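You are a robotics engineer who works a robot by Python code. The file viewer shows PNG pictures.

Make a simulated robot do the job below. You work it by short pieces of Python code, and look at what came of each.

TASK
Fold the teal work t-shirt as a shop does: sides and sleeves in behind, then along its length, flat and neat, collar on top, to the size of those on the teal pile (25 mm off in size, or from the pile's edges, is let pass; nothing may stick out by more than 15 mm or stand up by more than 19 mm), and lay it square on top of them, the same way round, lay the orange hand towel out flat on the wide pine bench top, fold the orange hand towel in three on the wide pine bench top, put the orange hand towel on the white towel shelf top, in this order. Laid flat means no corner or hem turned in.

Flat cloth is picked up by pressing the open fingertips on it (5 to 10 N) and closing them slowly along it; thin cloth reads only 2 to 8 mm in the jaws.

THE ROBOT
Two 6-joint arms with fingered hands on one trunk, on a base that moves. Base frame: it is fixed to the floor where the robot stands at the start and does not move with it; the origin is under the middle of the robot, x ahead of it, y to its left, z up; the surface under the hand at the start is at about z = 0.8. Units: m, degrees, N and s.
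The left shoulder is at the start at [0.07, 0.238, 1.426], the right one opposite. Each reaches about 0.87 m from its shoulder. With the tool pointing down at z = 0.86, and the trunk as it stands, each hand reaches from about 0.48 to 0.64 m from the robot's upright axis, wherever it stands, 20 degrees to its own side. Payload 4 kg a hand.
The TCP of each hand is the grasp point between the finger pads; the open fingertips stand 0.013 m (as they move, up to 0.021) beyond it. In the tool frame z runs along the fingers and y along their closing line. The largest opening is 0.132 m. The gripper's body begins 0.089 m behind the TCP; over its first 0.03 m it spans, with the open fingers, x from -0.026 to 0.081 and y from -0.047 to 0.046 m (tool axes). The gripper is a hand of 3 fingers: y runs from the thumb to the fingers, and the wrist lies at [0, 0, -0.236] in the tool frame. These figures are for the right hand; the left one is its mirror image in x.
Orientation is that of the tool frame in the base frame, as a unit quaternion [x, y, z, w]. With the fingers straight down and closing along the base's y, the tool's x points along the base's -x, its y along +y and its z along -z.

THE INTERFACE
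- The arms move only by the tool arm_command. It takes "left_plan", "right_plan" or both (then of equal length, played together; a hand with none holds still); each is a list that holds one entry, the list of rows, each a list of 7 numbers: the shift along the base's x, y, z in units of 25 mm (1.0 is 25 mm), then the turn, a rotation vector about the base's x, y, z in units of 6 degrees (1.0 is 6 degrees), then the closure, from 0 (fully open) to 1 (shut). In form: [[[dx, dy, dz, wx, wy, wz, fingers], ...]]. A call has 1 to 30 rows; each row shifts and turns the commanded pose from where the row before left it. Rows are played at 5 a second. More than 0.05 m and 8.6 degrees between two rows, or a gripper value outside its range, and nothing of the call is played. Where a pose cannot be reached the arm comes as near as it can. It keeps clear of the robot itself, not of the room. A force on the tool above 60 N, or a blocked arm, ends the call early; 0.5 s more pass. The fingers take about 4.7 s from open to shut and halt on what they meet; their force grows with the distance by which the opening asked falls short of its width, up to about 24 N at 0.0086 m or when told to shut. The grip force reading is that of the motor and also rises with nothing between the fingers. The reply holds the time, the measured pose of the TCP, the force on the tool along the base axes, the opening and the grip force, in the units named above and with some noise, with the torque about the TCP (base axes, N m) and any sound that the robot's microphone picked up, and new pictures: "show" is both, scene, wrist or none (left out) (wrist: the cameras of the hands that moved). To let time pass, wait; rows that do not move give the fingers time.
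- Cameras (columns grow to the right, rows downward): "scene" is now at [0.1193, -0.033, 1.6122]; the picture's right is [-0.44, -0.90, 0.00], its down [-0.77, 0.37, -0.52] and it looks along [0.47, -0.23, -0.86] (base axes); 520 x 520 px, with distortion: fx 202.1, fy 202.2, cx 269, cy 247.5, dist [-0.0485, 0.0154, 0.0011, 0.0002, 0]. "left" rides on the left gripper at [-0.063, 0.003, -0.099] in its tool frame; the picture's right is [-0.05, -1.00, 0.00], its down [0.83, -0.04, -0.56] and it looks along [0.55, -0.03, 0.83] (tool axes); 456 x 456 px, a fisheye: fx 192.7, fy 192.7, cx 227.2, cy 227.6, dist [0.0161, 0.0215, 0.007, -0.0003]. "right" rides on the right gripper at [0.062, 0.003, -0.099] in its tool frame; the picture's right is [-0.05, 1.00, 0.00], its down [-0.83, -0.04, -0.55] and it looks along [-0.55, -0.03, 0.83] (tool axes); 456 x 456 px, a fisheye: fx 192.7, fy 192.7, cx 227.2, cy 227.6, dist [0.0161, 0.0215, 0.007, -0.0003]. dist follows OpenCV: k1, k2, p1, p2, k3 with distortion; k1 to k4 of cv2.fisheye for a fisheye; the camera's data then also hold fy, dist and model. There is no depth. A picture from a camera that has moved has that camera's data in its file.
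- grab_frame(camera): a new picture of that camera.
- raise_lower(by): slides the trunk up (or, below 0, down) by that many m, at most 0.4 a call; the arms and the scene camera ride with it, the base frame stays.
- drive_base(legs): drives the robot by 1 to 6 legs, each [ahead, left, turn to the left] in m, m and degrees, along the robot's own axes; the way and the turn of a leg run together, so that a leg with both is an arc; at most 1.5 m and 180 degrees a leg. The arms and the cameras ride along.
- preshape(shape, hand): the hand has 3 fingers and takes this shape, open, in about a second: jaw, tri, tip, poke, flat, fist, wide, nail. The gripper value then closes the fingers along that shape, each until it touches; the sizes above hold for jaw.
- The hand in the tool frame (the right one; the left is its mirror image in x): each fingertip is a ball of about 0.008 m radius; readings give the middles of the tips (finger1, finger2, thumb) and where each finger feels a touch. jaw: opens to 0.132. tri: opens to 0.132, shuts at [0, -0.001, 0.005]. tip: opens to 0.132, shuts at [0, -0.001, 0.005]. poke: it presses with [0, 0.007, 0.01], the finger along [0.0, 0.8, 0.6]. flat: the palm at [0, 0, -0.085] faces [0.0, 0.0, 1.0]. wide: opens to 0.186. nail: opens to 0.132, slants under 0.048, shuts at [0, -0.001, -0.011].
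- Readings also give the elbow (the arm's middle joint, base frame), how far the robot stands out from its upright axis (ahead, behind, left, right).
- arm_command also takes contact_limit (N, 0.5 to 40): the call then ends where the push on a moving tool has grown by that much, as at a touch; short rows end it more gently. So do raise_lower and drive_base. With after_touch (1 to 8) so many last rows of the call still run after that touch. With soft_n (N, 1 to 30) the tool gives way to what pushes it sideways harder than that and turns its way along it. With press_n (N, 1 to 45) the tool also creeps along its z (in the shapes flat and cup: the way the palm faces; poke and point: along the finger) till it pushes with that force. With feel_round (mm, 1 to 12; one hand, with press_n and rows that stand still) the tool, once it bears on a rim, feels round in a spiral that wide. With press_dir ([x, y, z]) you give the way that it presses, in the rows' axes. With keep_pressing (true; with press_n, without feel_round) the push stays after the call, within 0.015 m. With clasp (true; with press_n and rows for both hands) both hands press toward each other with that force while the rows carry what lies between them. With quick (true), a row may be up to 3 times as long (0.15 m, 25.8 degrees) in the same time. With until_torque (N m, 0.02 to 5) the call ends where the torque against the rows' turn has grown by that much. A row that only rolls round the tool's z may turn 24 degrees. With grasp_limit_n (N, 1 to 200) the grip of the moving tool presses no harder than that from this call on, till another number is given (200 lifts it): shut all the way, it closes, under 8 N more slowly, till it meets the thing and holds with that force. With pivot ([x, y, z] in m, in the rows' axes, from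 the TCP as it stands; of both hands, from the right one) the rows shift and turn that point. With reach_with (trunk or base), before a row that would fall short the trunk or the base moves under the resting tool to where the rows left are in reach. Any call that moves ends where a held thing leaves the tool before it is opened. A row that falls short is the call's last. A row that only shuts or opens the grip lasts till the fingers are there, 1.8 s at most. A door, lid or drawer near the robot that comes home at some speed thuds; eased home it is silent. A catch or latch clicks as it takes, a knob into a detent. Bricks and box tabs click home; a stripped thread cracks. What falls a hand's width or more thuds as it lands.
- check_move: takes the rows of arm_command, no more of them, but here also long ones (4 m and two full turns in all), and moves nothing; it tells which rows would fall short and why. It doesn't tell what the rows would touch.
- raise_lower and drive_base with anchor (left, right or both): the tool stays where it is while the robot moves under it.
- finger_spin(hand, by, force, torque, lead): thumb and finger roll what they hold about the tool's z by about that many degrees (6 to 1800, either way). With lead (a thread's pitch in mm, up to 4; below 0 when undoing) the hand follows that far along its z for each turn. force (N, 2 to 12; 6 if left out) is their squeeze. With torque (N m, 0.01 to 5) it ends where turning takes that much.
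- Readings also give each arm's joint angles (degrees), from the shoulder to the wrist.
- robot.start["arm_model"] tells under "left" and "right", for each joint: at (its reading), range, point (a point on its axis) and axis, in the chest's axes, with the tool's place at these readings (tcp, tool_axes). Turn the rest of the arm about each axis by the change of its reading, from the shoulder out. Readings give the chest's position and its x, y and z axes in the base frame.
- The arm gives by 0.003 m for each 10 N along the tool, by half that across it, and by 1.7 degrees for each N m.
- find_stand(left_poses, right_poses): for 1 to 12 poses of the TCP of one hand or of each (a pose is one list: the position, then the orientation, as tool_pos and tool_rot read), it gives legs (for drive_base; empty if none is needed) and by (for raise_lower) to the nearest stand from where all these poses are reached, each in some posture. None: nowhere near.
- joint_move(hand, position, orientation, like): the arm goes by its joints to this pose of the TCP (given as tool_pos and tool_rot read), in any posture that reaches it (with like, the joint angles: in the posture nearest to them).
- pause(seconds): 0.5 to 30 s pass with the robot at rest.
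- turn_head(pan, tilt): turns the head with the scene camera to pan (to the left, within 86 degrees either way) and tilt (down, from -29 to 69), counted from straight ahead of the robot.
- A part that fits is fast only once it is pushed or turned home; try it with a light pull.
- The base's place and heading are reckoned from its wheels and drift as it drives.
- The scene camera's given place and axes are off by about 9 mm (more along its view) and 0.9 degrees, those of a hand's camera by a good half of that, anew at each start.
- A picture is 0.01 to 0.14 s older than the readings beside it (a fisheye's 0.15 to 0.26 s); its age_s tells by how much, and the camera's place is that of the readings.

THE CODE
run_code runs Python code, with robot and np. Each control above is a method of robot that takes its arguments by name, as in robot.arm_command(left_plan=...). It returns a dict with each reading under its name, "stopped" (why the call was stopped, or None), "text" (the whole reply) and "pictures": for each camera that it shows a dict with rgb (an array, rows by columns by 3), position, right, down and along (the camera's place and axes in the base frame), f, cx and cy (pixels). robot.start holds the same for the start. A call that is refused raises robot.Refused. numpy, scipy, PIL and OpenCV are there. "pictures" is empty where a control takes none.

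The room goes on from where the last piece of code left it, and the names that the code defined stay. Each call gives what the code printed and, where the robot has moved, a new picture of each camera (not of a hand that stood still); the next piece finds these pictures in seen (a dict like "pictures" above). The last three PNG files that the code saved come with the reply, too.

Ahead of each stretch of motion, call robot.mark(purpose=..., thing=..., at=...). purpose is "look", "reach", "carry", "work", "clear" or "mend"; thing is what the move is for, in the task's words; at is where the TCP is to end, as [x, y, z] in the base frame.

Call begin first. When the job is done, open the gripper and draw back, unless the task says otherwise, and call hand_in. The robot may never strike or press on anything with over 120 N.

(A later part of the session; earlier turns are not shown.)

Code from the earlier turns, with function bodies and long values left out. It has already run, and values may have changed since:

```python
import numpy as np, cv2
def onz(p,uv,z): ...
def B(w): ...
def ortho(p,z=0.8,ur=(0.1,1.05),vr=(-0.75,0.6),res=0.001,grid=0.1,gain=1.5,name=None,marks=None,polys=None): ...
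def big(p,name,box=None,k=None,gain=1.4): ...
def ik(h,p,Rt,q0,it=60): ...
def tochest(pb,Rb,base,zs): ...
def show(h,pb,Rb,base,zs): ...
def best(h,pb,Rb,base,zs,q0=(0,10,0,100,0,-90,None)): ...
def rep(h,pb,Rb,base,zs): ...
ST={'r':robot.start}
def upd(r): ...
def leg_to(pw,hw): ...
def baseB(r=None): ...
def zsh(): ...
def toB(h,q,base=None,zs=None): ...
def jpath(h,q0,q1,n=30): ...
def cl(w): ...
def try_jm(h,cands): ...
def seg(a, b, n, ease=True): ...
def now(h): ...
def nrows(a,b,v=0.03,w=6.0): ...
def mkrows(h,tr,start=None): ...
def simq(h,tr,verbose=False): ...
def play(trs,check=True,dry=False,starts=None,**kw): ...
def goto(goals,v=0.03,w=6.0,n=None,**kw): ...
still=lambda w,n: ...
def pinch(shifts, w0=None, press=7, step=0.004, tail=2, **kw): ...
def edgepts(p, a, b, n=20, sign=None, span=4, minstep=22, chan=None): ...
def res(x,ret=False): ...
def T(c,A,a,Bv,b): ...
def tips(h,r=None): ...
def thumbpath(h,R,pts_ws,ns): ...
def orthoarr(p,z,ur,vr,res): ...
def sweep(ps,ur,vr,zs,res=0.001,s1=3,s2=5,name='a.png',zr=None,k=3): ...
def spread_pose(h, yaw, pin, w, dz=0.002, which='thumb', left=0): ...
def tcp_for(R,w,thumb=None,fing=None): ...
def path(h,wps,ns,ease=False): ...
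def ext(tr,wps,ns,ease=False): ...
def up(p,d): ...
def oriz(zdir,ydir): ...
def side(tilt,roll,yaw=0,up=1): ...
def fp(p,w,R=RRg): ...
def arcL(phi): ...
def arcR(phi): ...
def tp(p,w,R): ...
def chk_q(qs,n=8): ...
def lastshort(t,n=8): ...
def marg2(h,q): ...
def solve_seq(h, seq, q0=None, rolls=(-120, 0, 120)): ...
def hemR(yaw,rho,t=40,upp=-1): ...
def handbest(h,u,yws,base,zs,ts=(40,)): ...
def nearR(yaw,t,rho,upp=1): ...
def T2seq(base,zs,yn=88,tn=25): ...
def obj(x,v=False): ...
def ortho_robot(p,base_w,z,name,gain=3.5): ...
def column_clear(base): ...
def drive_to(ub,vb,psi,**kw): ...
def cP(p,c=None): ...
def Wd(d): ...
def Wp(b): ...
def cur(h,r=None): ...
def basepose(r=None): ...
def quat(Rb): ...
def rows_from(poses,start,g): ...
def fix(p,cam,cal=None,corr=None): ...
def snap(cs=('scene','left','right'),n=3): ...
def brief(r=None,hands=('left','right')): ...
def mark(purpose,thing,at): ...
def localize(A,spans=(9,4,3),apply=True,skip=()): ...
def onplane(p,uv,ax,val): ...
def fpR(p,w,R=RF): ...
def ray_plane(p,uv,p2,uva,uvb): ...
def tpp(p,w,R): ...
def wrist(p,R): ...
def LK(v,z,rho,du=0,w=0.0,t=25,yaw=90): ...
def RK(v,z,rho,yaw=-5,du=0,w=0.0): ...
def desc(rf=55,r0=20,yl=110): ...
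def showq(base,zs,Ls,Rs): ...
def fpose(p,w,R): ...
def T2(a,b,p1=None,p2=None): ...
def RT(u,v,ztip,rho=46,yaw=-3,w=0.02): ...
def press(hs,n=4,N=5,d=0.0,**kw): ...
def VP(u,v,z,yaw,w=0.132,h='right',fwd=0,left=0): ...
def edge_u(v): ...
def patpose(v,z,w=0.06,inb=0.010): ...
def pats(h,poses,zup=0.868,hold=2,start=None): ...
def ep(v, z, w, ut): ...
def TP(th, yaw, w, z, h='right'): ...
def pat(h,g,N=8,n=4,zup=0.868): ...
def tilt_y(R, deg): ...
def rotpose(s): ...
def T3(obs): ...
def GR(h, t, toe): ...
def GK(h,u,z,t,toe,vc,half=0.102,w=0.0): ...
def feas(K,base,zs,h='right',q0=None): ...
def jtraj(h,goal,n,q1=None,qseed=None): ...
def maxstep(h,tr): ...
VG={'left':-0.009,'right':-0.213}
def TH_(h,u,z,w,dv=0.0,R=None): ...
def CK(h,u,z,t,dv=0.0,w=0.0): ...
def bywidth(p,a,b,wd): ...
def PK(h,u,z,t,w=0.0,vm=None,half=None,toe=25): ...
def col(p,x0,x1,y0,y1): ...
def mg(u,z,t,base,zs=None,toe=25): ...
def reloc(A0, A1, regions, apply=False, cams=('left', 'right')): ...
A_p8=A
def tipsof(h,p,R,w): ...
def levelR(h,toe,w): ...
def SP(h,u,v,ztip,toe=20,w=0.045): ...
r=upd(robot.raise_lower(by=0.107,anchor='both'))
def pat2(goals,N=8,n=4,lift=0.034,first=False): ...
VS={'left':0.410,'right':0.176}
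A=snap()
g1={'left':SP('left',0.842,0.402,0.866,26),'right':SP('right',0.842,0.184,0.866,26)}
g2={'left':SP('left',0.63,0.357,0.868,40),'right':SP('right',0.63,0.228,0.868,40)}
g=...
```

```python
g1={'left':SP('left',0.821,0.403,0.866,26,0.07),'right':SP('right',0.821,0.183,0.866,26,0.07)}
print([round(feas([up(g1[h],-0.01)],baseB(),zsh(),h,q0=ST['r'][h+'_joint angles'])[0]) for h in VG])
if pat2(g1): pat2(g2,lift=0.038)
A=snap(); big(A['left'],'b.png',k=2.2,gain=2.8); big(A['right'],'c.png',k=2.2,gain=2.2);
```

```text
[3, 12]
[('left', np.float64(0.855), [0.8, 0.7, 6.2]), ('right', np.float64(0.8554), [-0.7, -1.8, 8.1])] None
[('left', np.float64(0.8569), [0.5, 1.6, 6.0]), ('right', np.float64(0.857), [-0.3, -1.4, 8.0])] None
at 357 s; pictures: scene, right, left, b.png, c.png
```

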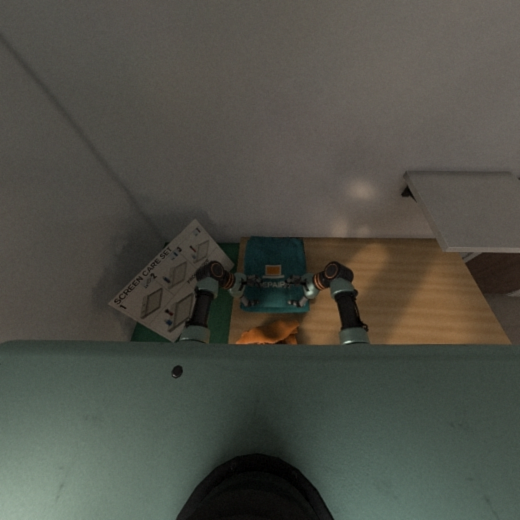

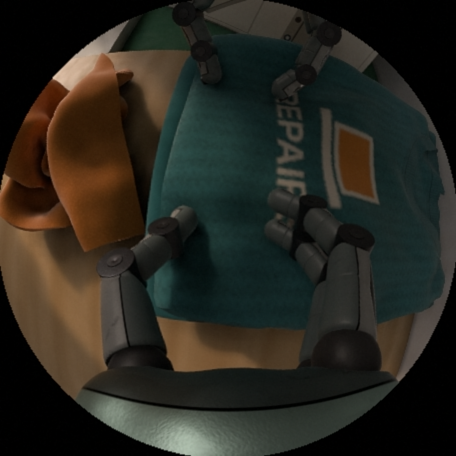

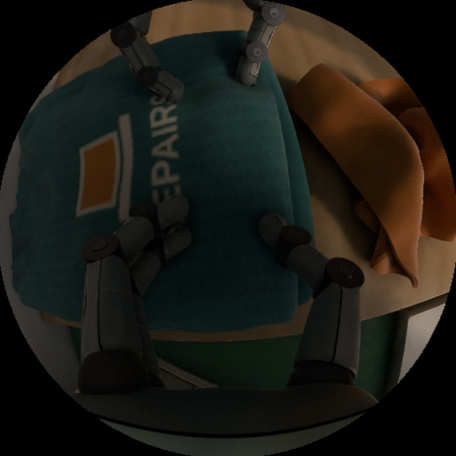

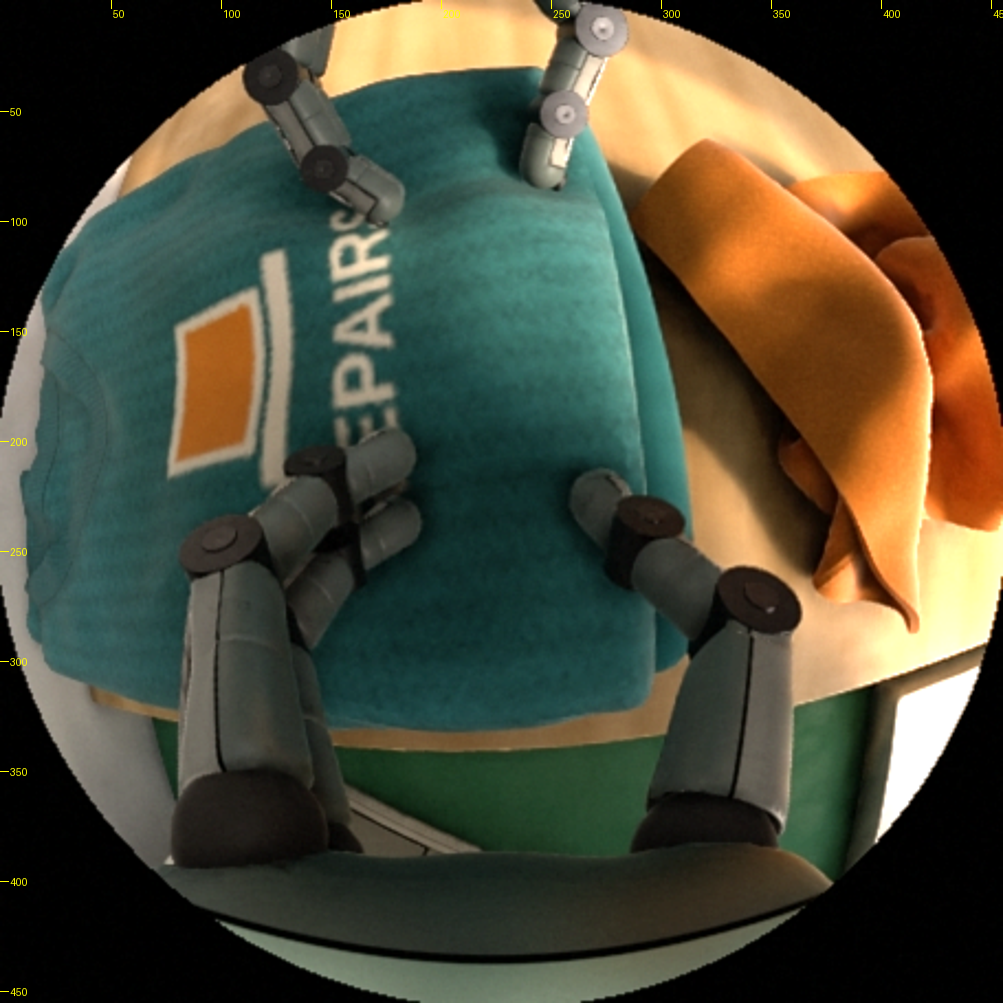

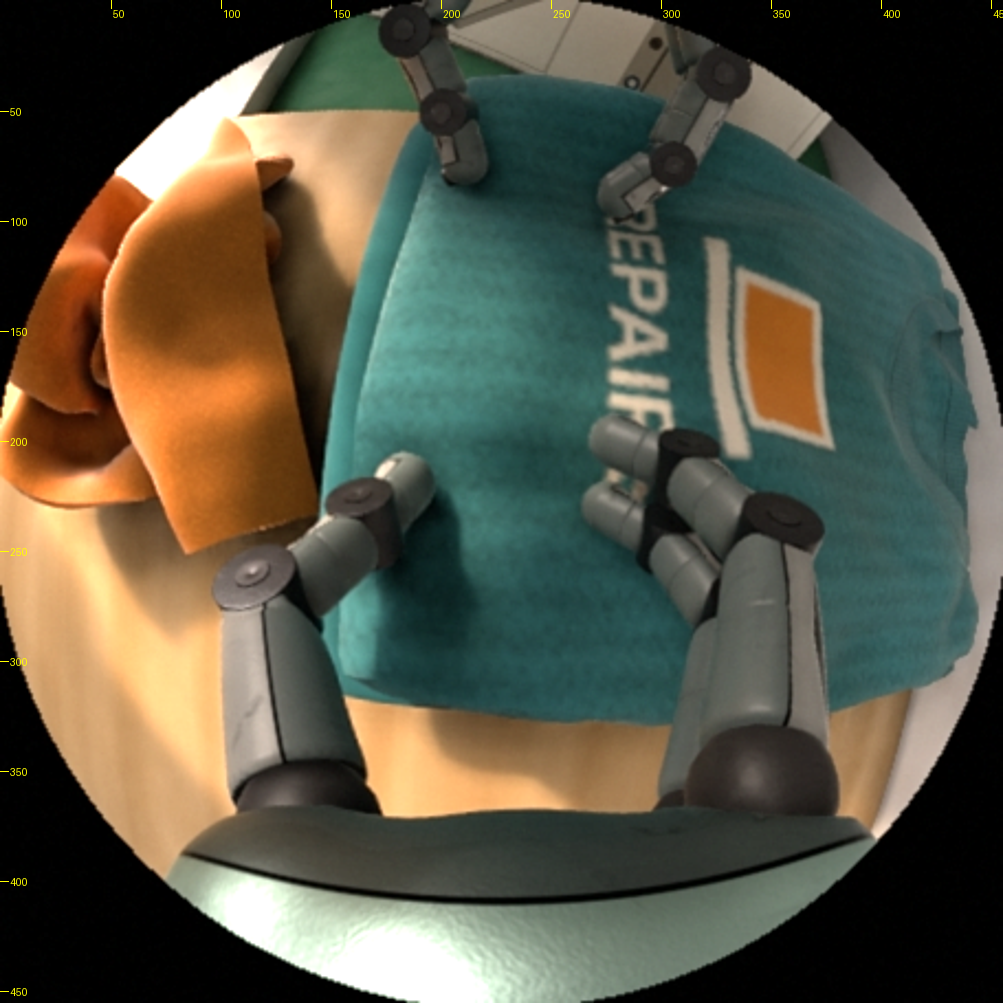

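```python
g=SP('right',0.63,0.29,0.868,48)
print(round(feas([g],baseB(),zsh(),'right',q0=ST['r']['right_joint angles'])[0]),round(feas([up(g,0.035)],baseB(),zsh(),'right',q0=ST['r']['right_joint angles'])[0]))
trR=path('right',[up(now('right'),0.028),up(g,0.036),up(g,0.008),g],[2,4,2,1])
trL=path('left',[up(now('left'),[0,0.01,0.04]),PK('left',0.66,0.955,75,0.06,half=0.125,toe=28)],[2,7])
r=play({'left':trL,'right':trR})
if r and not r['stopped']:
    r=press(['right'],4,8,0.002,press_dir=[0,0,-1]); print(tips('right'),r['right_ft_force'])
    G=[lambda h:PK(h,0.66,0.955,75,0.06,half=0.125,toe=28),lambda h:PK(h,0.72,0.97,75,0.07,half=0.125,toe=26),lambda h:PK(h,0.78,0.975,75,0.08,half=0.115,toe=24)]
    for g in G: print([round(feas([g(h)],baseB(),zsh(),h,q0=ST['r'][h+'_joint angles'])[0]) for h in VG])
    PS=[]
    r=play({'right':path('right',[up(now('right'),[0,-0.01,0.035]),G[0]('right')],[2,5])}); PS.append(snap(n=6))
    for g in G[1:]:
        r=goto({h:g(h) for h in VG},n=3)
        if r is None or r['stopped']: break
        PS.append(snap(n=6))
    for c,n in (('left','a.png'),('right','b.png')):
        H,cf=sweep([fix(a[c],c) for a in PS],(0.55,0.95),(0.12,0.47),np.arange(0.82,0.895,0.002),name=n,s1=4,s2=6)
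    ortho(fix(PS[-1]['scene'],'scene'),0.855,(0.5,0.97),(0.08,0.5),0.0005,0.05,2.2,'c.png')
```

```text
-2 -5
left rows 9 ik err 0.0002 margin 17 end q [ -4.  -3.   0. 107.  23. -91. -12.]
right rows 9 ik err 0.0002 margin 13 end q [ -2.  -9.   0.  82.  36. -81. -16.]
right hand would fall short: row 6 (row 6: the arm would meet the robot's body; short by 0.007 m and 1.0 degrees; another posture of the arm reaches the last pose; with reach_with the robot looks for a place from which the rows are in reach)
left fingertips at the last pose, as now bent (base frame): [[0.82, 0.064, 0.961], [0.834, 0.081, 0.952], [0.779, 0.106, 0.94]]
right fingertips at the last pose, as now bent (base frame): [[0.752, -0.01, 0.881], [0.748, -0.027, 0.865], [0.691, 0.0, 0.865]]
at 357 s; pictures: scene
```

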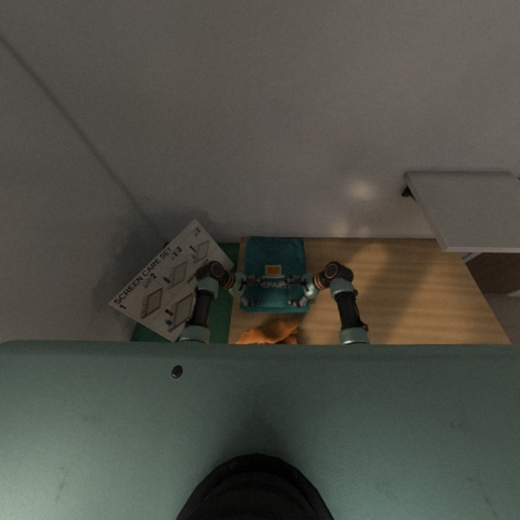

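```python
g=SP('right',0.63,0.279,0.868,52)
trR=path('right',[up(now('right'),0.028),up(g,0.034),up(g,0.008),g],[2,4,2,1])
r=play({'left':trL,'right':trR})
if r and not r['stopped']:
    r=press(['right'],4,8,0.002,press_dir=[0,0,-1]); print(tips('right'),r['right_ft_force'])
    G=[lambda h:PK(h,0.66,0.955,75,0.06,half=0.125,toe=28),lambda h:PK(h,0.72,0.97,75,0.07,half=0.125,toe=26),lambda h:PK(h,0.78,0.975,75,0.08,half=0.115,toe=24)]
    for g in G: print([round(feas([g(h)],baseB(),zsh(),h,q0=ST['r'][h+'_joint angles'])[0]) for h in VG])
    PS=[]; mark('clear','teal work t-shirt',G[-1]('right')[0])
    r=play({'right':path('right',[up(now('right'),[0,-0.01,0.035]),G[0]('right')],[2,5])}); PS.append(snap(n=6))
    for g in G[1:]:
        r=goto({h:g(h) for h in VG},n=3)
        if r is None or r['stopped']: break
        PS.append(snap(n=6))
    for c,n in (('left','a.png'),('right','b.png')):
        H,cf=sweep([fix(a[c],c) for a in PS],(0.55,0.95),(0.12,0.47),np.arange(0.82,0.895,0.002),name=n,s1=4,s2=6)
    ortho(fix(PS[-1]['scene'],'scene'),0.855,(0.5,0.97),(0.08,0.5),0.0005,0.05,2.2,'c.png')
```

```text
left rows 9 ik err 0.0002 margin 17 end q [ -4.  -3.   0. 107.  23. -91. -12.]
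right rows 9 ik err 0.0002 margin 17 end q [ -1.  -6.   0.  80.  43. -80. -18.]
[[0.6574 0.2939 0.8719]
 [0.6611 0.2772 0.8542]
 [0.597  0.2785 0.853 ]] [-1.1, -1.1, 8.2]
[16, 24]
[13, 20]
[9, 15]
right rows 7 ik err 0.0 margin 18 end q [ -5.  -1.   0. 108.  25. -90.  -9.]
left rows 3 ik err 0.0 margin 19 end q [  7.  -4.   0.  98.  20. -93. -10.]
right rows 3 ik err 0.0 margin 21 end q [  6.  -2.   0. 100.  23. -92.  -8.]
left rows 3 ik err 0.0 margin 17 end q [ 17.  -6.   0.  86.  17. -90.  -9.]
right rows 3 ik err 0.0 margin 19 end q [ 16.  -4.   0.  87.  18. -90.  -8.]
at 365 s; pictures: scene, right, left, a.png, b.png, c.png
```

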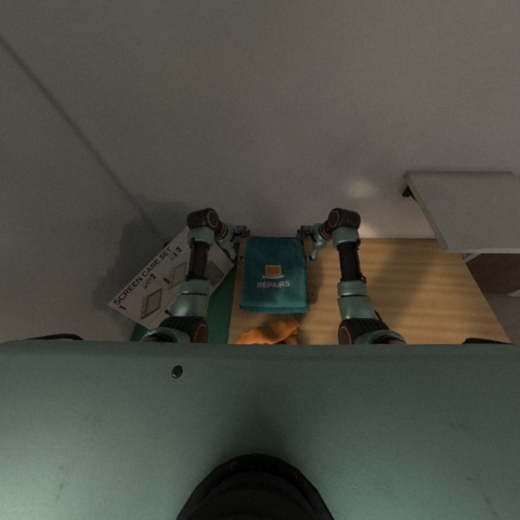

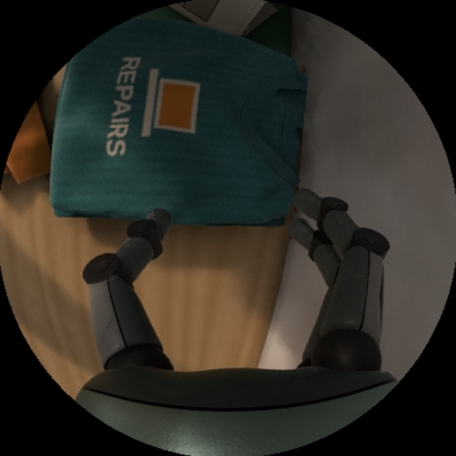

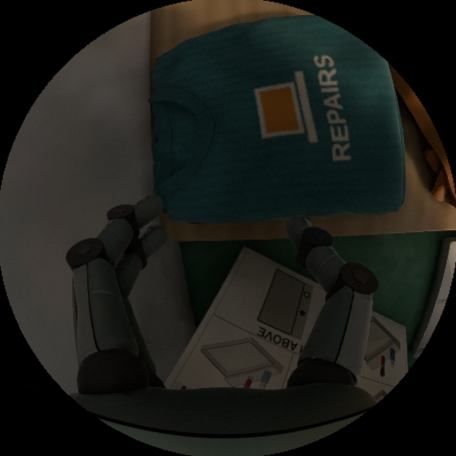

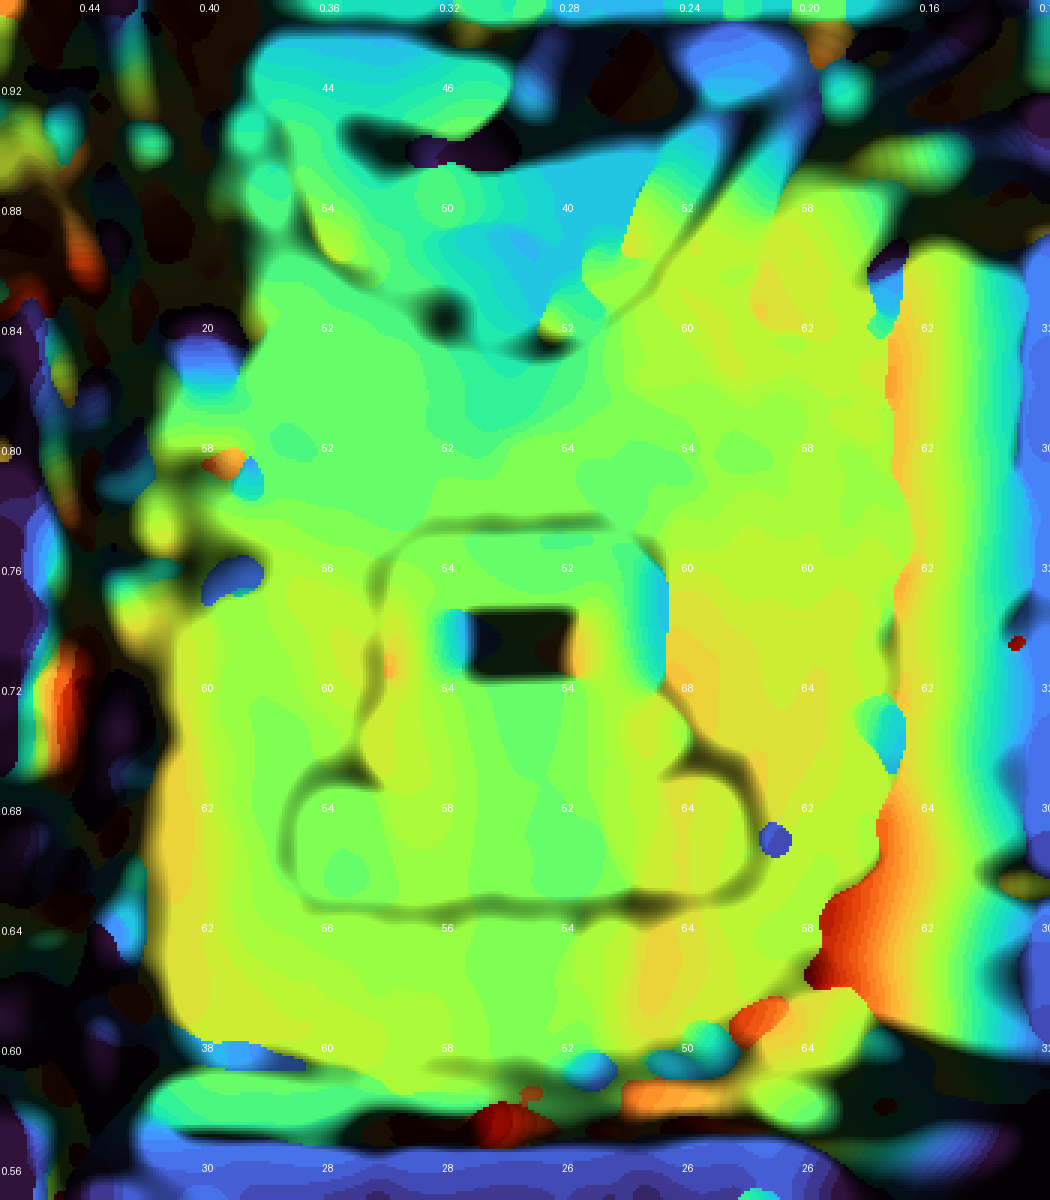

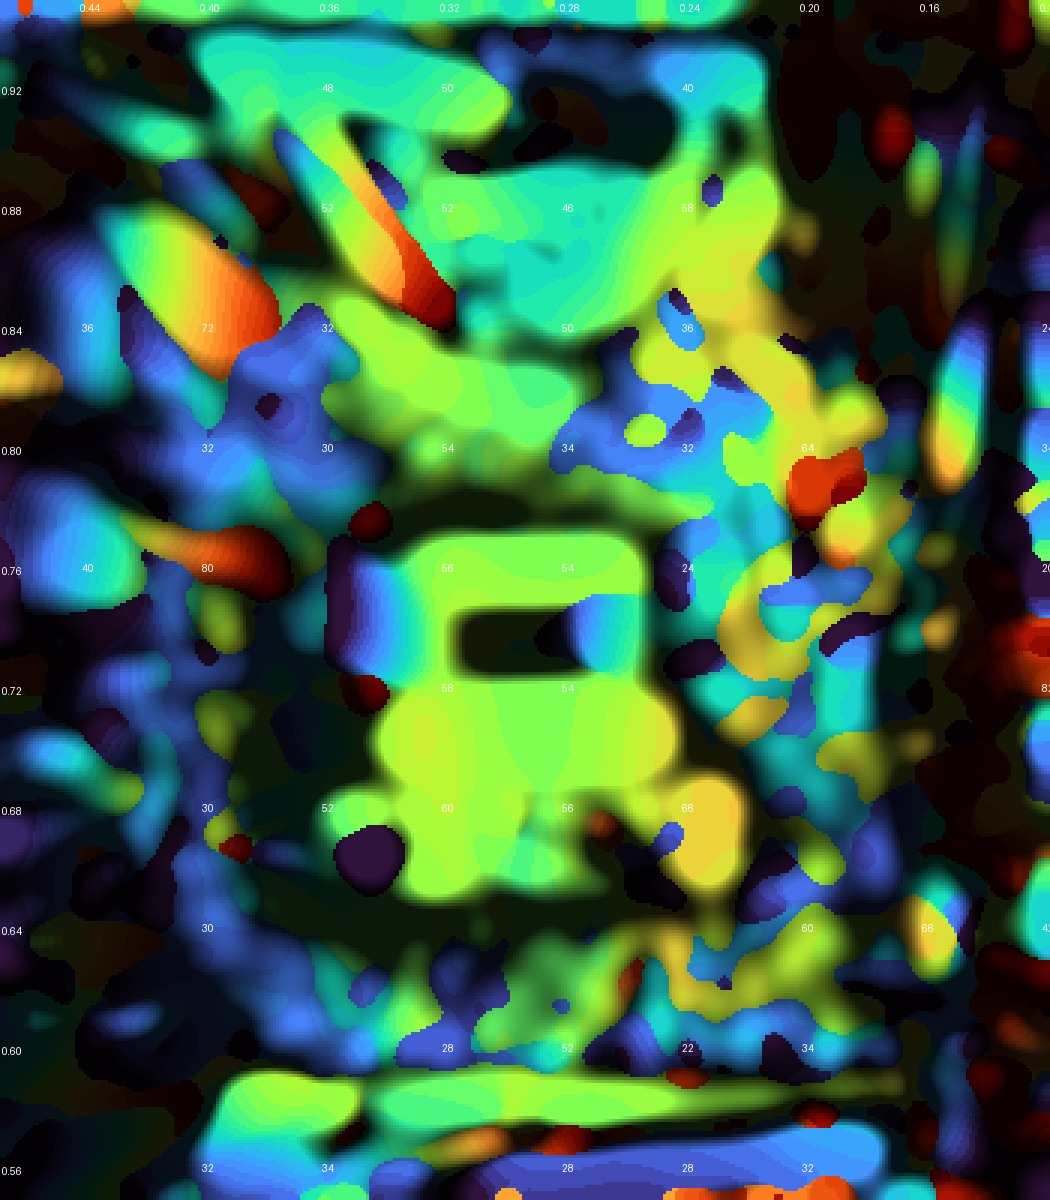

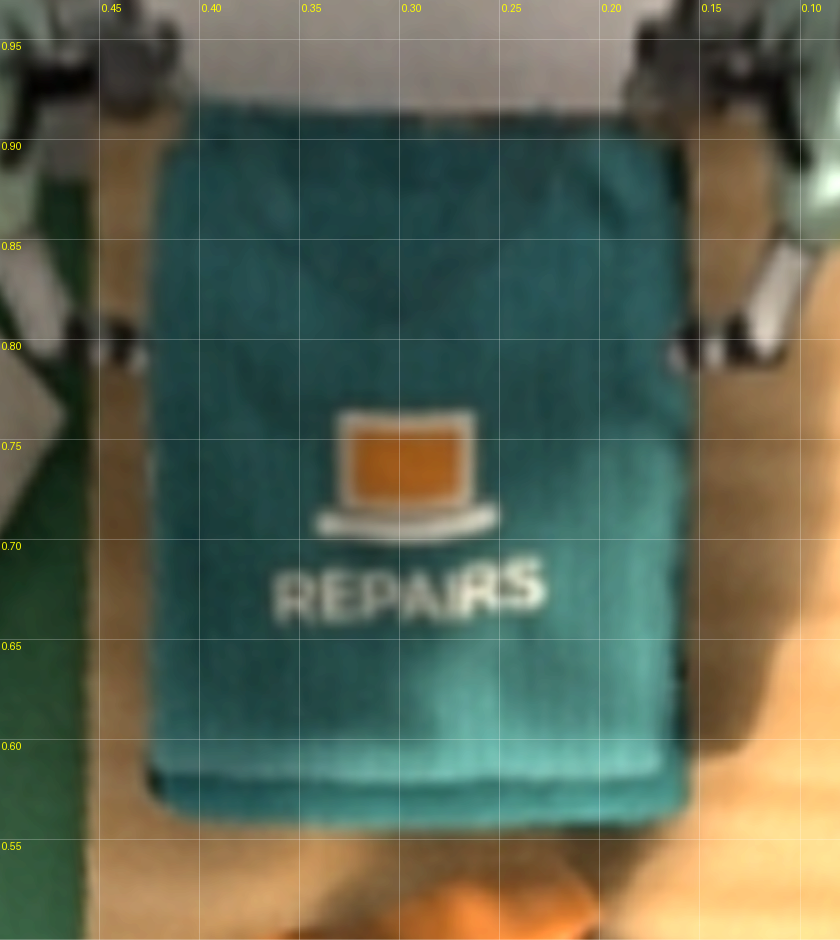

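```python
I1=ortho(fix(PS[2]['left'],'left'),0.848,(0.54,0.96),(0.12,0.47),0.0004,0.025,3.4,'a.png')
I2=ortho(fix(PS[2]['right'],'right'),0.848,(0.54,0.96),(0.12,0.47),0.0004,0.025,2.3,'b.png')
ortho(fix(A_p8['left'],'left'),0.848,(0.82,0.96),(0.2,0.45),0.00022,0.02,3.6,'c.png');
```

```text
at 365 s; pictures: a.png, b.png, c.png
```

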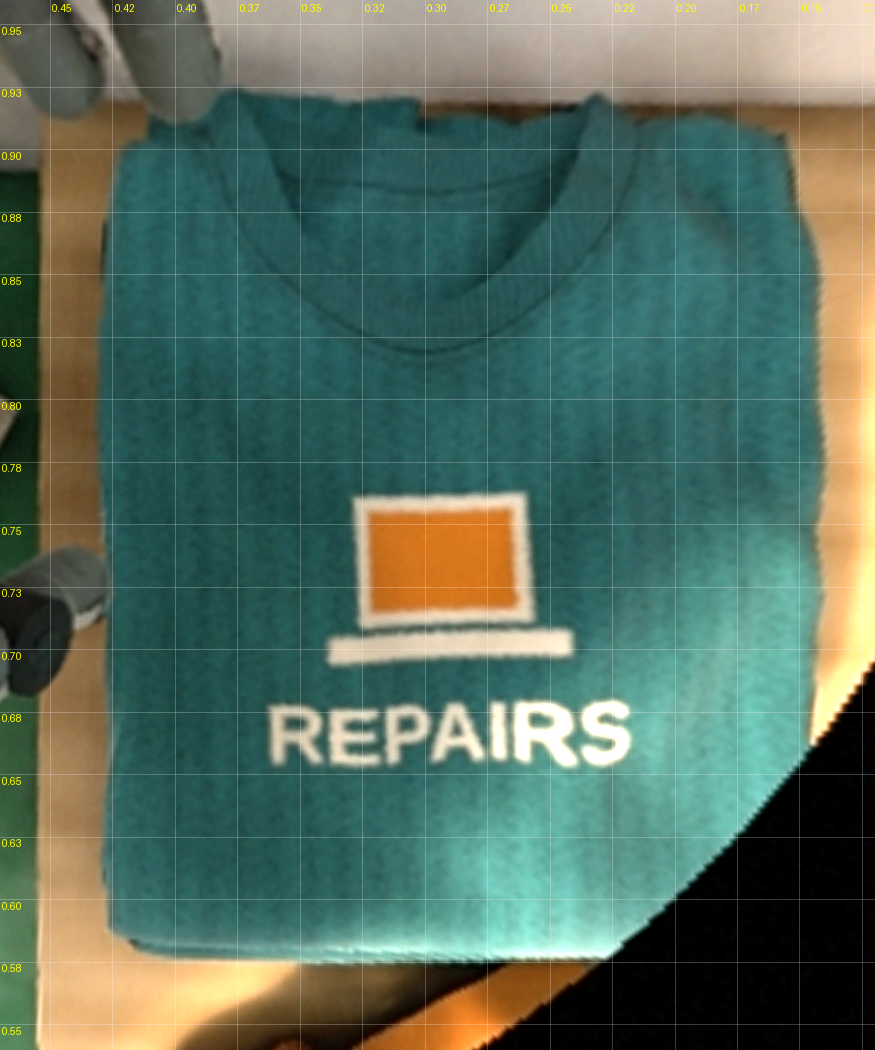

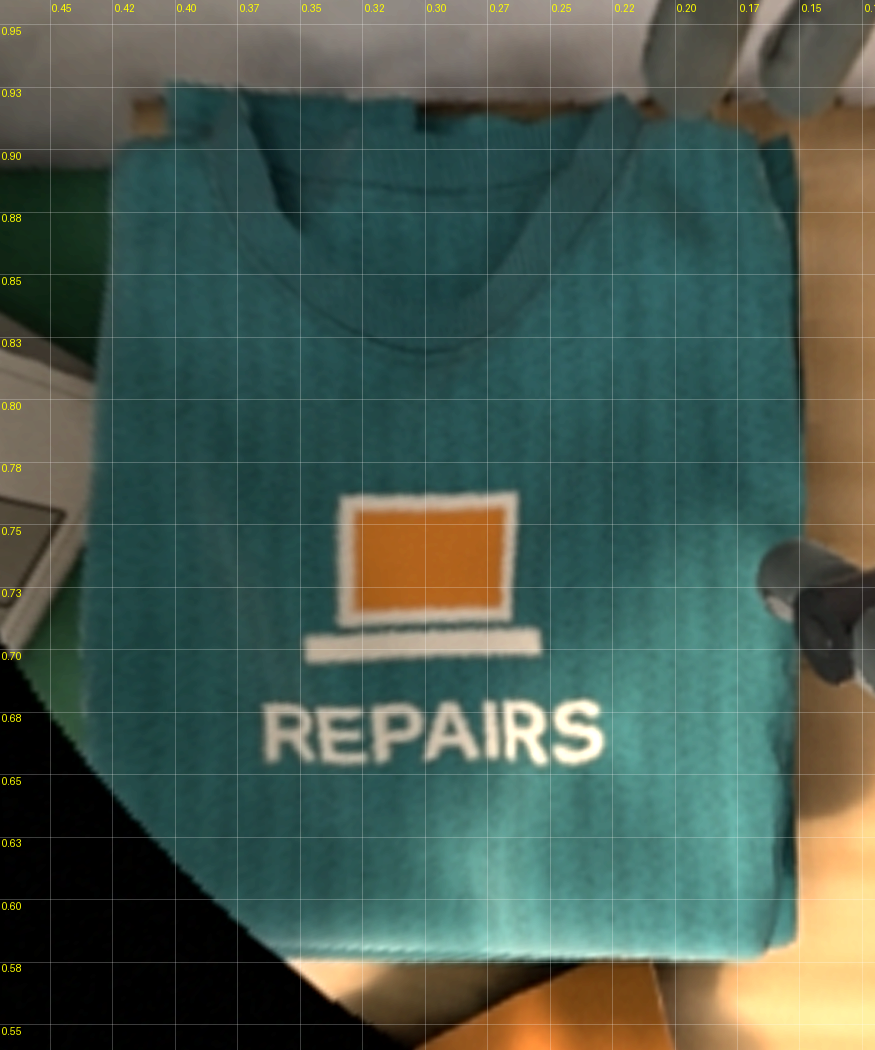

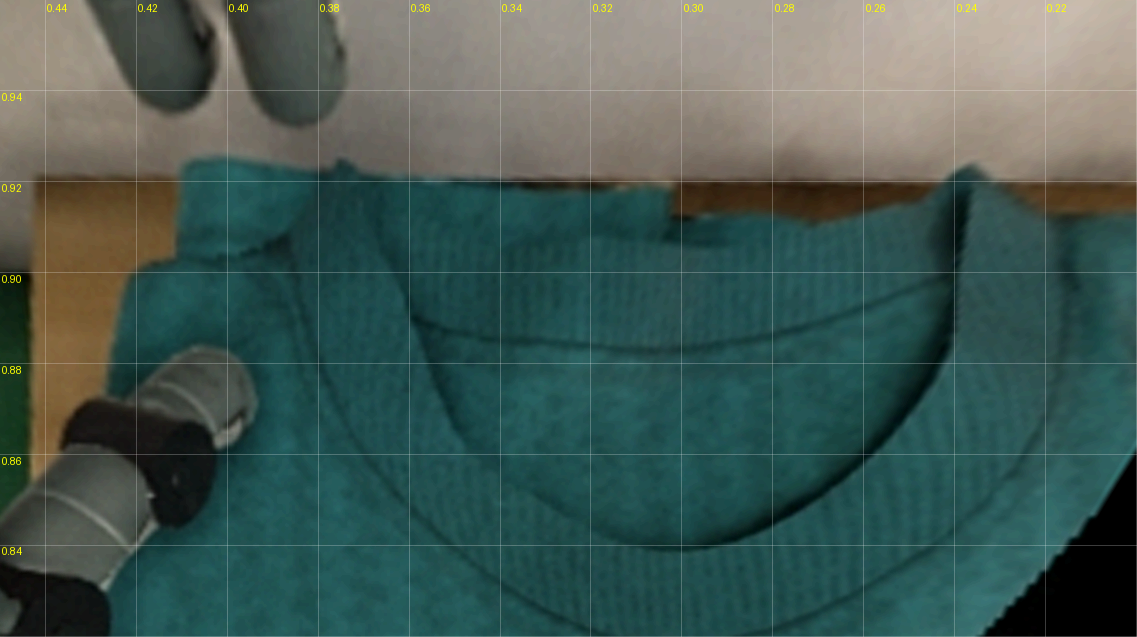

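```python
def links(h,p,R,w):
    s=1 if h=='right' else -1; a=w/2
    L=[([0,-(a+0.0088),0.004],0.008),([0,-(a+0.021),-0.015],0.0115),([0,-(a+0.033),-0.04],0.012),([0,-0.035,-0.095],0.014)]
    for x in(0.012,-0.012): L+=[([x,a+0.008,0.005],0.008),([x,a+0.022,-0.013],0.0115),([x,a+0.028,-0.04],0.012),([x,0.03,-0.09],0.014)]
    L+=[([0.07*s,0,-0.1],0.02),([0,0,-0.236],0.06)]
    return np.array([p+R@np.array(l[0]) for l in L]),np.array([l[1] for l in L])
for back,out,yy in ((35,18,25),(40,18,20),(40,15,15),(45,18,15)):
    z=np.array([np.tan(np.radians(back)),-np.tan(np.radians(out)),-1]); R=oriz(z,[-np.sin(np.radians(yy)),-np.cos(np.radians(yy)),0.15])
    g=tpp([0.938,0.402,0.846],0.06,R); C,rad=links('left',*g)
    print(back,out,yy,'max u',np.round(C[:,0]+rad,3)[:12],'\n   low z',np.round(C[:,2]-rad,3)[[0,1,4,5,8,9,12]],'fing v',np.round(C[[4,8],:2],3).tolist(),'cam',np.round(C[12],3),[round(feas([g],baseB(),zs,'left',q0=[40,-5,0,40,20,-60,90])[0]) for zs in (1.437,1.38,1.33)])
```

```text
35 18 25 max u [0.946 0.943 0.934 0.896 0.928 0.917 0.9   0.885 0.91  0.899 0.882 0.867] 
   low z [0.838 0.849 0.849 0.86  0.834 0.845 0.868] fing v [[0.92, 0.327], [0.902, 0.333]] cam [0.814 0.41  0.888] [-99, -99, -99]
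40 18 20 max u [0.946 0.941 0.929 0.889 0.934 0.922 0.904 0.883 0.917 0.905 0.887 0.866] 
   low z [0.838 0.848 0.851 0.862 0.835 0.846 0.86 ] fing v [[0.926, 0.326], [0.909, 0.33]] cam [0.811 0.401 0.88 ] [-99, -99, -99]
40 15 15 max u [0.946 0.94  0.927 0.889 0.94  0.929 0.911 0.888 0.922 0.911 0.893 0.87 ] 
   low z [0.838 0.848 0.852 0.863 0.836 0.847 0.861] fing v [[0.932, 0.326], [0.914, 0.328]] cam [0.812 0.392 0.881] [-99, -99, -99]
45 18 15 max u [0.946 0.939 0.925 0.883 0.939 0.927 0.908 0.881 0.922 0.91  0.891 0.864] 
   low z [0.838 0.846 0.854 0.864 0.837 0.847 0.851] fing v [[0.931, 0.326], [0.914, 0.328]] cam [0.81  0.393 0.871] [-86, -99, -99]
at 365 s; pictures: none, as the robot has not moved
```

```python
for back,out,yy in ((15,30,14),(20,30,16),(25,30,18),(25,36,18)):
    z=np.array([np.tan(np.radians(back)),-np.tan(np.radians(out)),-1]); z/=np.linalg.norm(z)
    yh=np.array([-np.sin(np.radians(yy)),-np.cos(np.radians(yy)),0]); y=yh+np.array([0,0,-(yh@z)/z[2]]); R=oriz(z,y)
    g=tpp([0.938,0.402,0.846],0.06,R); C,rad=links('left',*g)
    print(back,out,yy,'max u',np.round(C[:,0]+rad,3),'\n   low z',np.round(C[:,2]-rad,3)[[0,1,4,5,8,9,12]],'fing',np.round(C[[4,8],:2],3).tolist(),'cam',np.round(C[12],3),'wrist',np.round(C[13],3))
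    for zs in (1.437,1.38,1.33,1.28):
        o=[]
        for r6 in (-120,110):
            m,q=feas([g],baseB(),zs,'left',q0=[45,-3,0,40,20,-70,r6]); o.append((round(m),np.round(q[0]).tolist()))
        print('    ',zs,max(o))
```

```text
15 30 14 max u [0.946 0.948 0.945 0.929 0.941 0.937 0.931 0.927 0.918 0.915 0.908 0.904 0.86  0.935] 
   low z [0.838 0.845 0.875 0.893 0.867 0.885 0.91 ] fing [[0.933, 0.334], [0.91, 0.336]] cam [0.84  0.425 0.93 ] wrist [0.875 0.485 1.066]
Traceback (most recent call last):
  File "code148", line 9, in <module>
    m,q=feas([g],baseB(),zs,'left',q0=[45,-3,0,40,20,-70,r6]); o.append((round(m),np.round(q[0]).tolist()))
                                                                                           ~^^^
TypeError: 'NoneType' object is not subscriptable
at 365 s; pictures: none, as the robot has not moved
```

```python
def bestq(h,g,base,zs,seeds=None):
    pp,RR_=tochest(g[0],g[1],base,zs); o=[]
    for s in seeds or [[45,-3,0,40,20,-70,r6] for r6 in (-120,0,110)]:
        q,e=ik(h,pp,RR_,s); o.append((round(marg2(h,q) if e<1e-3 else -10-e*1000),np.round(q).tolist()))
    return max(o)
def tuckR(back,out,yy):
    z=np.array([np.tan(np.radians(back)),-np.tan(np.radians(out)),-1]); z/=np.linalg.norm(z)
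    yh=np.array([-np.sin(np.radians(yy)),-np.cos(np.radians(yy)),0]); return oriz(z,yh+np.array([0,0,-(yh@z)/z[2]]))
for back,out,yy in ((20,30,16),(25,30,18),(30,30,20)):
    R=tuckR(back,out,yy); g=tpp([0.938,0.402,0.846],0.06,R); C,rad=links('left',*g)
    print(back,out,yy,'max u',np.round(C[:,0]+rad,3),'\n   low z',np.round(C[:,2]-rad,3)[[0,1,4,5,8,9,12]],'fing',np.round(C[[4,8],:2],3).tolist(),'cam',np.round(C[12],3),'wrist',np.round(C[13],3))
    for zs in (1.437,1.38,1.33,1.28): print('    ',zs,bestq('left',g,baseB(),zs))
```

```text
20 30 16 max u [0.946 0.947 0.943 0.921 0.938 0.933 0.924 0.918 0.916 0.911 0.902 0.895 0.853 0.916] 
   low z [0.838 0.845 0.873 0.891 0.864 0.881 0.901] fing [[0.93, 0.333], [0.908, 0.335]] cam [0.833 0.423 0.921] wrist [0.856 0.482 1.06 ]
     1.437 (-56, [55.0, -5.0, 0.0, 2.0, 34.0, -40.0, -119.0])
     1.38 (-23, [60.0, -5.0, 0.0, 2.0, 35.0, -45.0, -118.0])
     1.33 (18, [48.0, -6.0, 0.0, 32.0, 27.0, -62.0, -107.0])
     1.28 (28, [46.0, -6.0, 0.0, 46.0, 24.0, -73.0, -101.0])
25 30 18 max u [0.946 0.946 0.941 0.914 0.935 0.928 0.916 0.908 0.914 0.907 0.895 0.887 0.846 0.897] 
   low z [0.838 0.845 0.871 0.888 0.86  0.877 0.892] fing [[0.927, 0.333], [0.906, 0.335]] cam [0.826 0.422 0.912] wrist [0.837 0.479 1.053]
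     1.437 (-44, [42.0, -5.0, 0.0, 25.0, 28.0, -45.0, -115.0])
     1.38 (2, [51.0, -6.0, 0.0, 16.0, 33.0, -46.0, -118.0])
     1.33 (24, [42.0, -6.0, 0.0, 43.0, 25.0, -61.0, -107.0])
     1.28 (22, [40.0, -7.0, 0.0, 54.0, 23.0, -71.0, -103.0])
30 30 20 max u [0.946 0.945 0.938 0.907 0.932 0.923 0.909 0.898 0.912 0.903 0.889 0.878 0.841 0.878] 
   low z [0.838 0.845 0.869 0.884 0.856 0.871 0.881] fing [[0.924, 0.332], [0.904, 0.334]] cam [0.821 0.421 0.901] wrist [0.818 0.475 1.044]
     1.437 (-35, [41.0, -6.0, 0.0, 25.0, 30.0, -39.0, -120.0])
     1.38 (19, [41.0, -6.0, 0.0, 33.0, 29.0, -47.0, -117.0])
     1.33 (19, [37.0, -7.0, 0.0, 50.0, 24.0, -59.0, -109.0])
     1.28 (17, [36.0, -8.0, 0.0, 60.0, 21.0, -67.0, -105.0])
at 365 s; pictures: none, as the robot has not moved
```

```python
RT_=tuckR(25,30,18)
mark('work','teal work t-shirt',tpp([0.91,0.402,0.846],0.06,RT_)[0])
r=upd(robot.raise_lower(by=-0.08,anchor='both')); print(r['stopped'],zsh())
g=tpp([0.925,0.404,0.89],0.06,RT_)
tr=seg(now('left'),g,17)
print(max((links('left',*t)[0][:,0]+links('left',*t)[1]).max() for t in tr),min((links('left',*t)[0][:,2]-links('left',*t)[1]).min() for t in tr),maxstep('left',tr))
r=play({'left':tr}); brief(); print(tips('left'))
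A=snap(n=6); A_t0=A; big(A['left'],'b.png',k=2.2,gain=3); ortho(fix(A['left'],'left'),0.846,(0.82,0.97),(0.26,0.48),0.0002,0.01,3.6,'c.png');
```

```text
None 1.36
0.9330748907163631 0.8818393963404777 (np.float64(0.011), np.float64(6.8))
left rows 17 ik err 0.0002 margin 14 end q [  37.   -6.    0.   53.   24.  -67. -105.]
t 370.8 stopped None base [0.226 0.295 0.754] chest z 1.3605
  left B [0.9125 0.3711 0.9074] F [-0.3  1.1 -0.5] w 0.0595 gf 0.0 q [35.4, -6.2, 0.0, 56.5, 23.4, -68.2, -104.1]
  right B [0.7801 0.1793 0.9747] F [ 0.4 -1.3 -0.9] w 0.079 gf 0.1 q [19.1, -5.5, 0.0, 98.6, 17.1, -103.1, -3.7]
[[0.8939 0.3359 0.9113]
 [0.9143 0.3343 0.9236]
 [0.9254 0.4043 0.8895]]
at 371 s; pictures: scene, left, b.png, c.png
```

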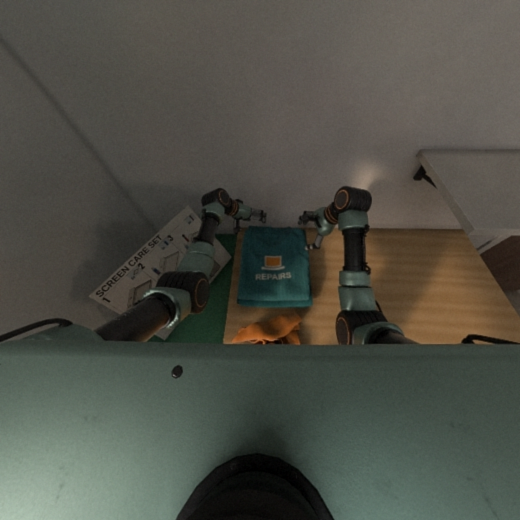

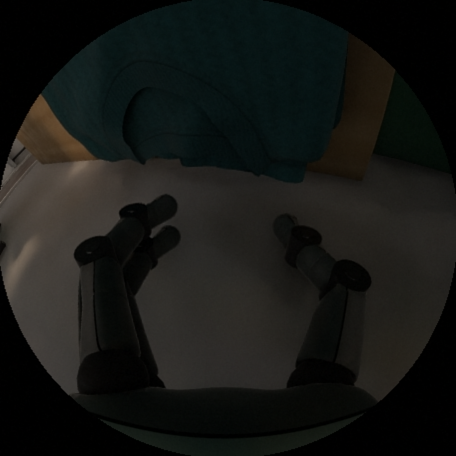

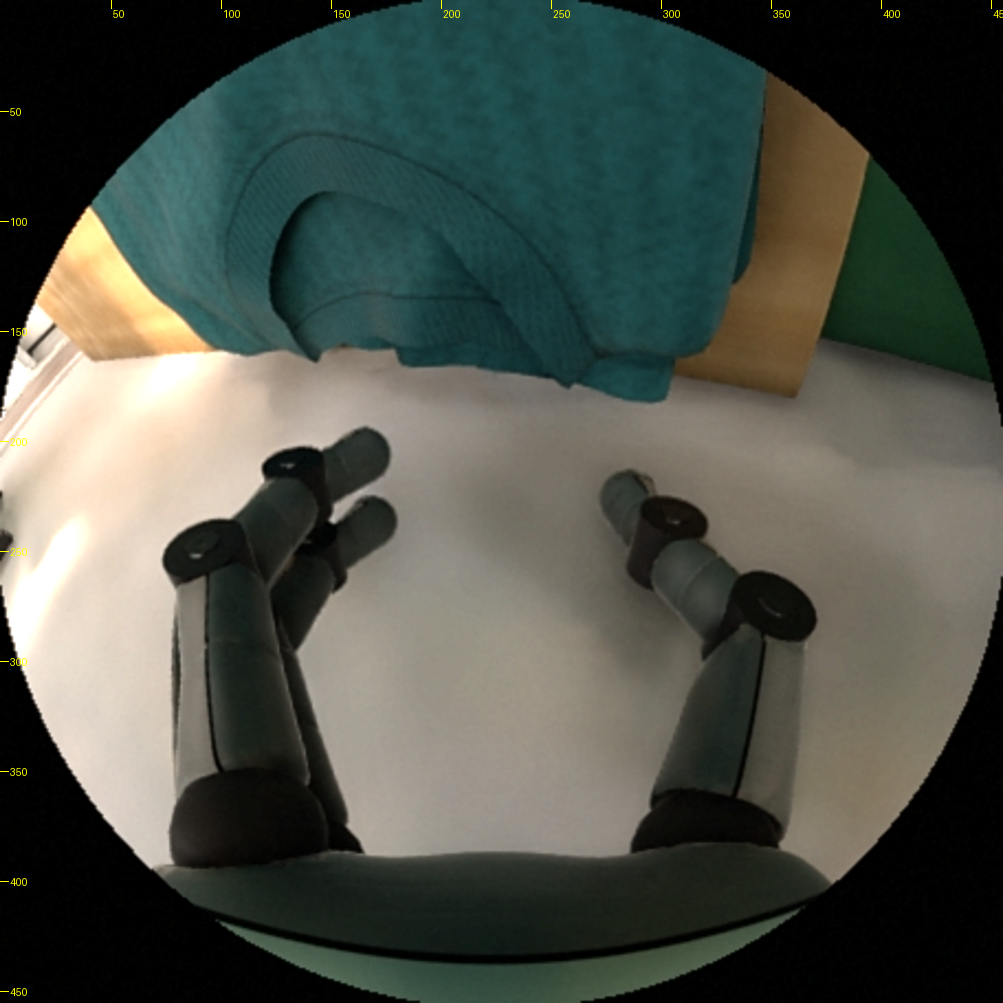

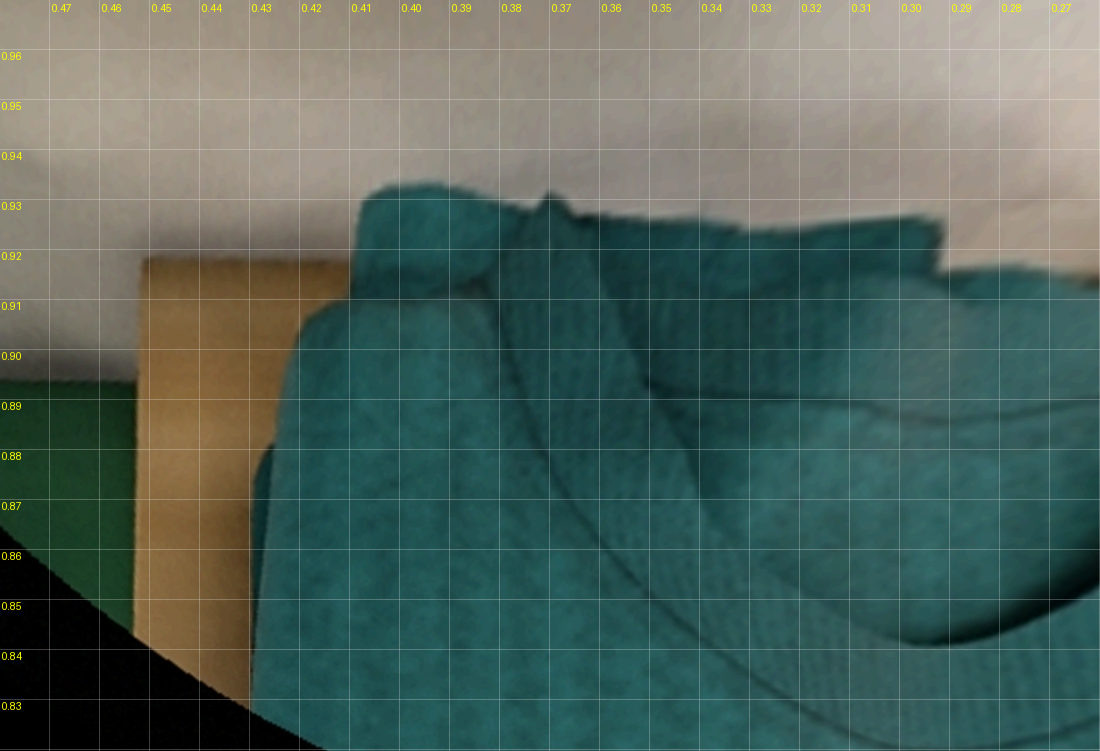

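```python
pl=fix(A['left'],'left'); p8=fix(A_p8['left'],'left'); r8=fix(A_p8['right'],'right'); rS=fix(PS[2]['right'],'right')
print('wall',B(onz(pl,[[361,180],[320,173],[60,163]],0.8)).round(4).tolist())
print('hem corner',T3([(pl,[302,181]),(p8,[209,233]),(r8,[265.5,19.5])]))
print('collar tip',T3([(pl,[259,175.5]),(p8,[203,192]),(r8,[264,37.5])]))
print('shoulder corner',T3([(pl,[321,158]),(p8,[235,246])]))
print('flap corner',T3([(pl,[181,165]),(p8,[199,110]),(r8,[254,90])]))
```

```text
wall [[0.9571, 0.4639, 0.8], [0.9581, 0.4206, 0.8], [0.9479, -0.302, 0.8]]
hem corner (array([0.9263, 0.4086, 0.8466]), array([2.1, 1.9, 1.1]))
collar tip (array([0.9234, 0.3739, 0.851 ]), array([1.6, 0.7, 0.9]))
shoulder corner (array([0.8986, 0.4196, 0.8528]), array([1.2, 1.2]))
flap corner (array([0.9151, 0.3033, 0.8549]), array([1.7, 1.5, 1.3]))
at 371 s; pictures: none, as the robot has not moved
```

```python
tr=path('left',[tpp([0.940,0.402,0.868],0.06,RT_),tpp([0.9405,0.402,0.846],0.06,RT_)],[3,3])
r=play({'left':tr},contact_limit=4); print(r['stopped'],tips('left')[2],r['left_ft_force'])
A=snap(('left',),4); big(A['left'],'a.png',box=(170,120,370,280),k=5,gain=3.2)
if not r['stopped']:
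    tr=seg(now('left'),tpp([0.912,0.402,0.846],0.06,RT_),6)
    r=play({'left':tr},check=False); print(r['stopped'],tips('left')[2],r['left_ft_force'])
    A=snap(('left','right'),4); big(A['left'],'b.png',box=(170,120,370,280),k=5,gain=3.2); big(A['right'],'c.png',box=(230,20,350,140),k=8,gain=3)
```

```text
left rows 6 ik err 0.0001 margin 17 end q [  46.   -6.    0.   29.   29.  -53. -112.]
None [0.9415 0.403  0.8459] [-0.3, 1.1, -0.6]
None [0.9129 0.4025 0.8464] [0.3, 1.4, -0.5]
at 375 s; pictures: scene, left, a.png, b.png, c.png
```

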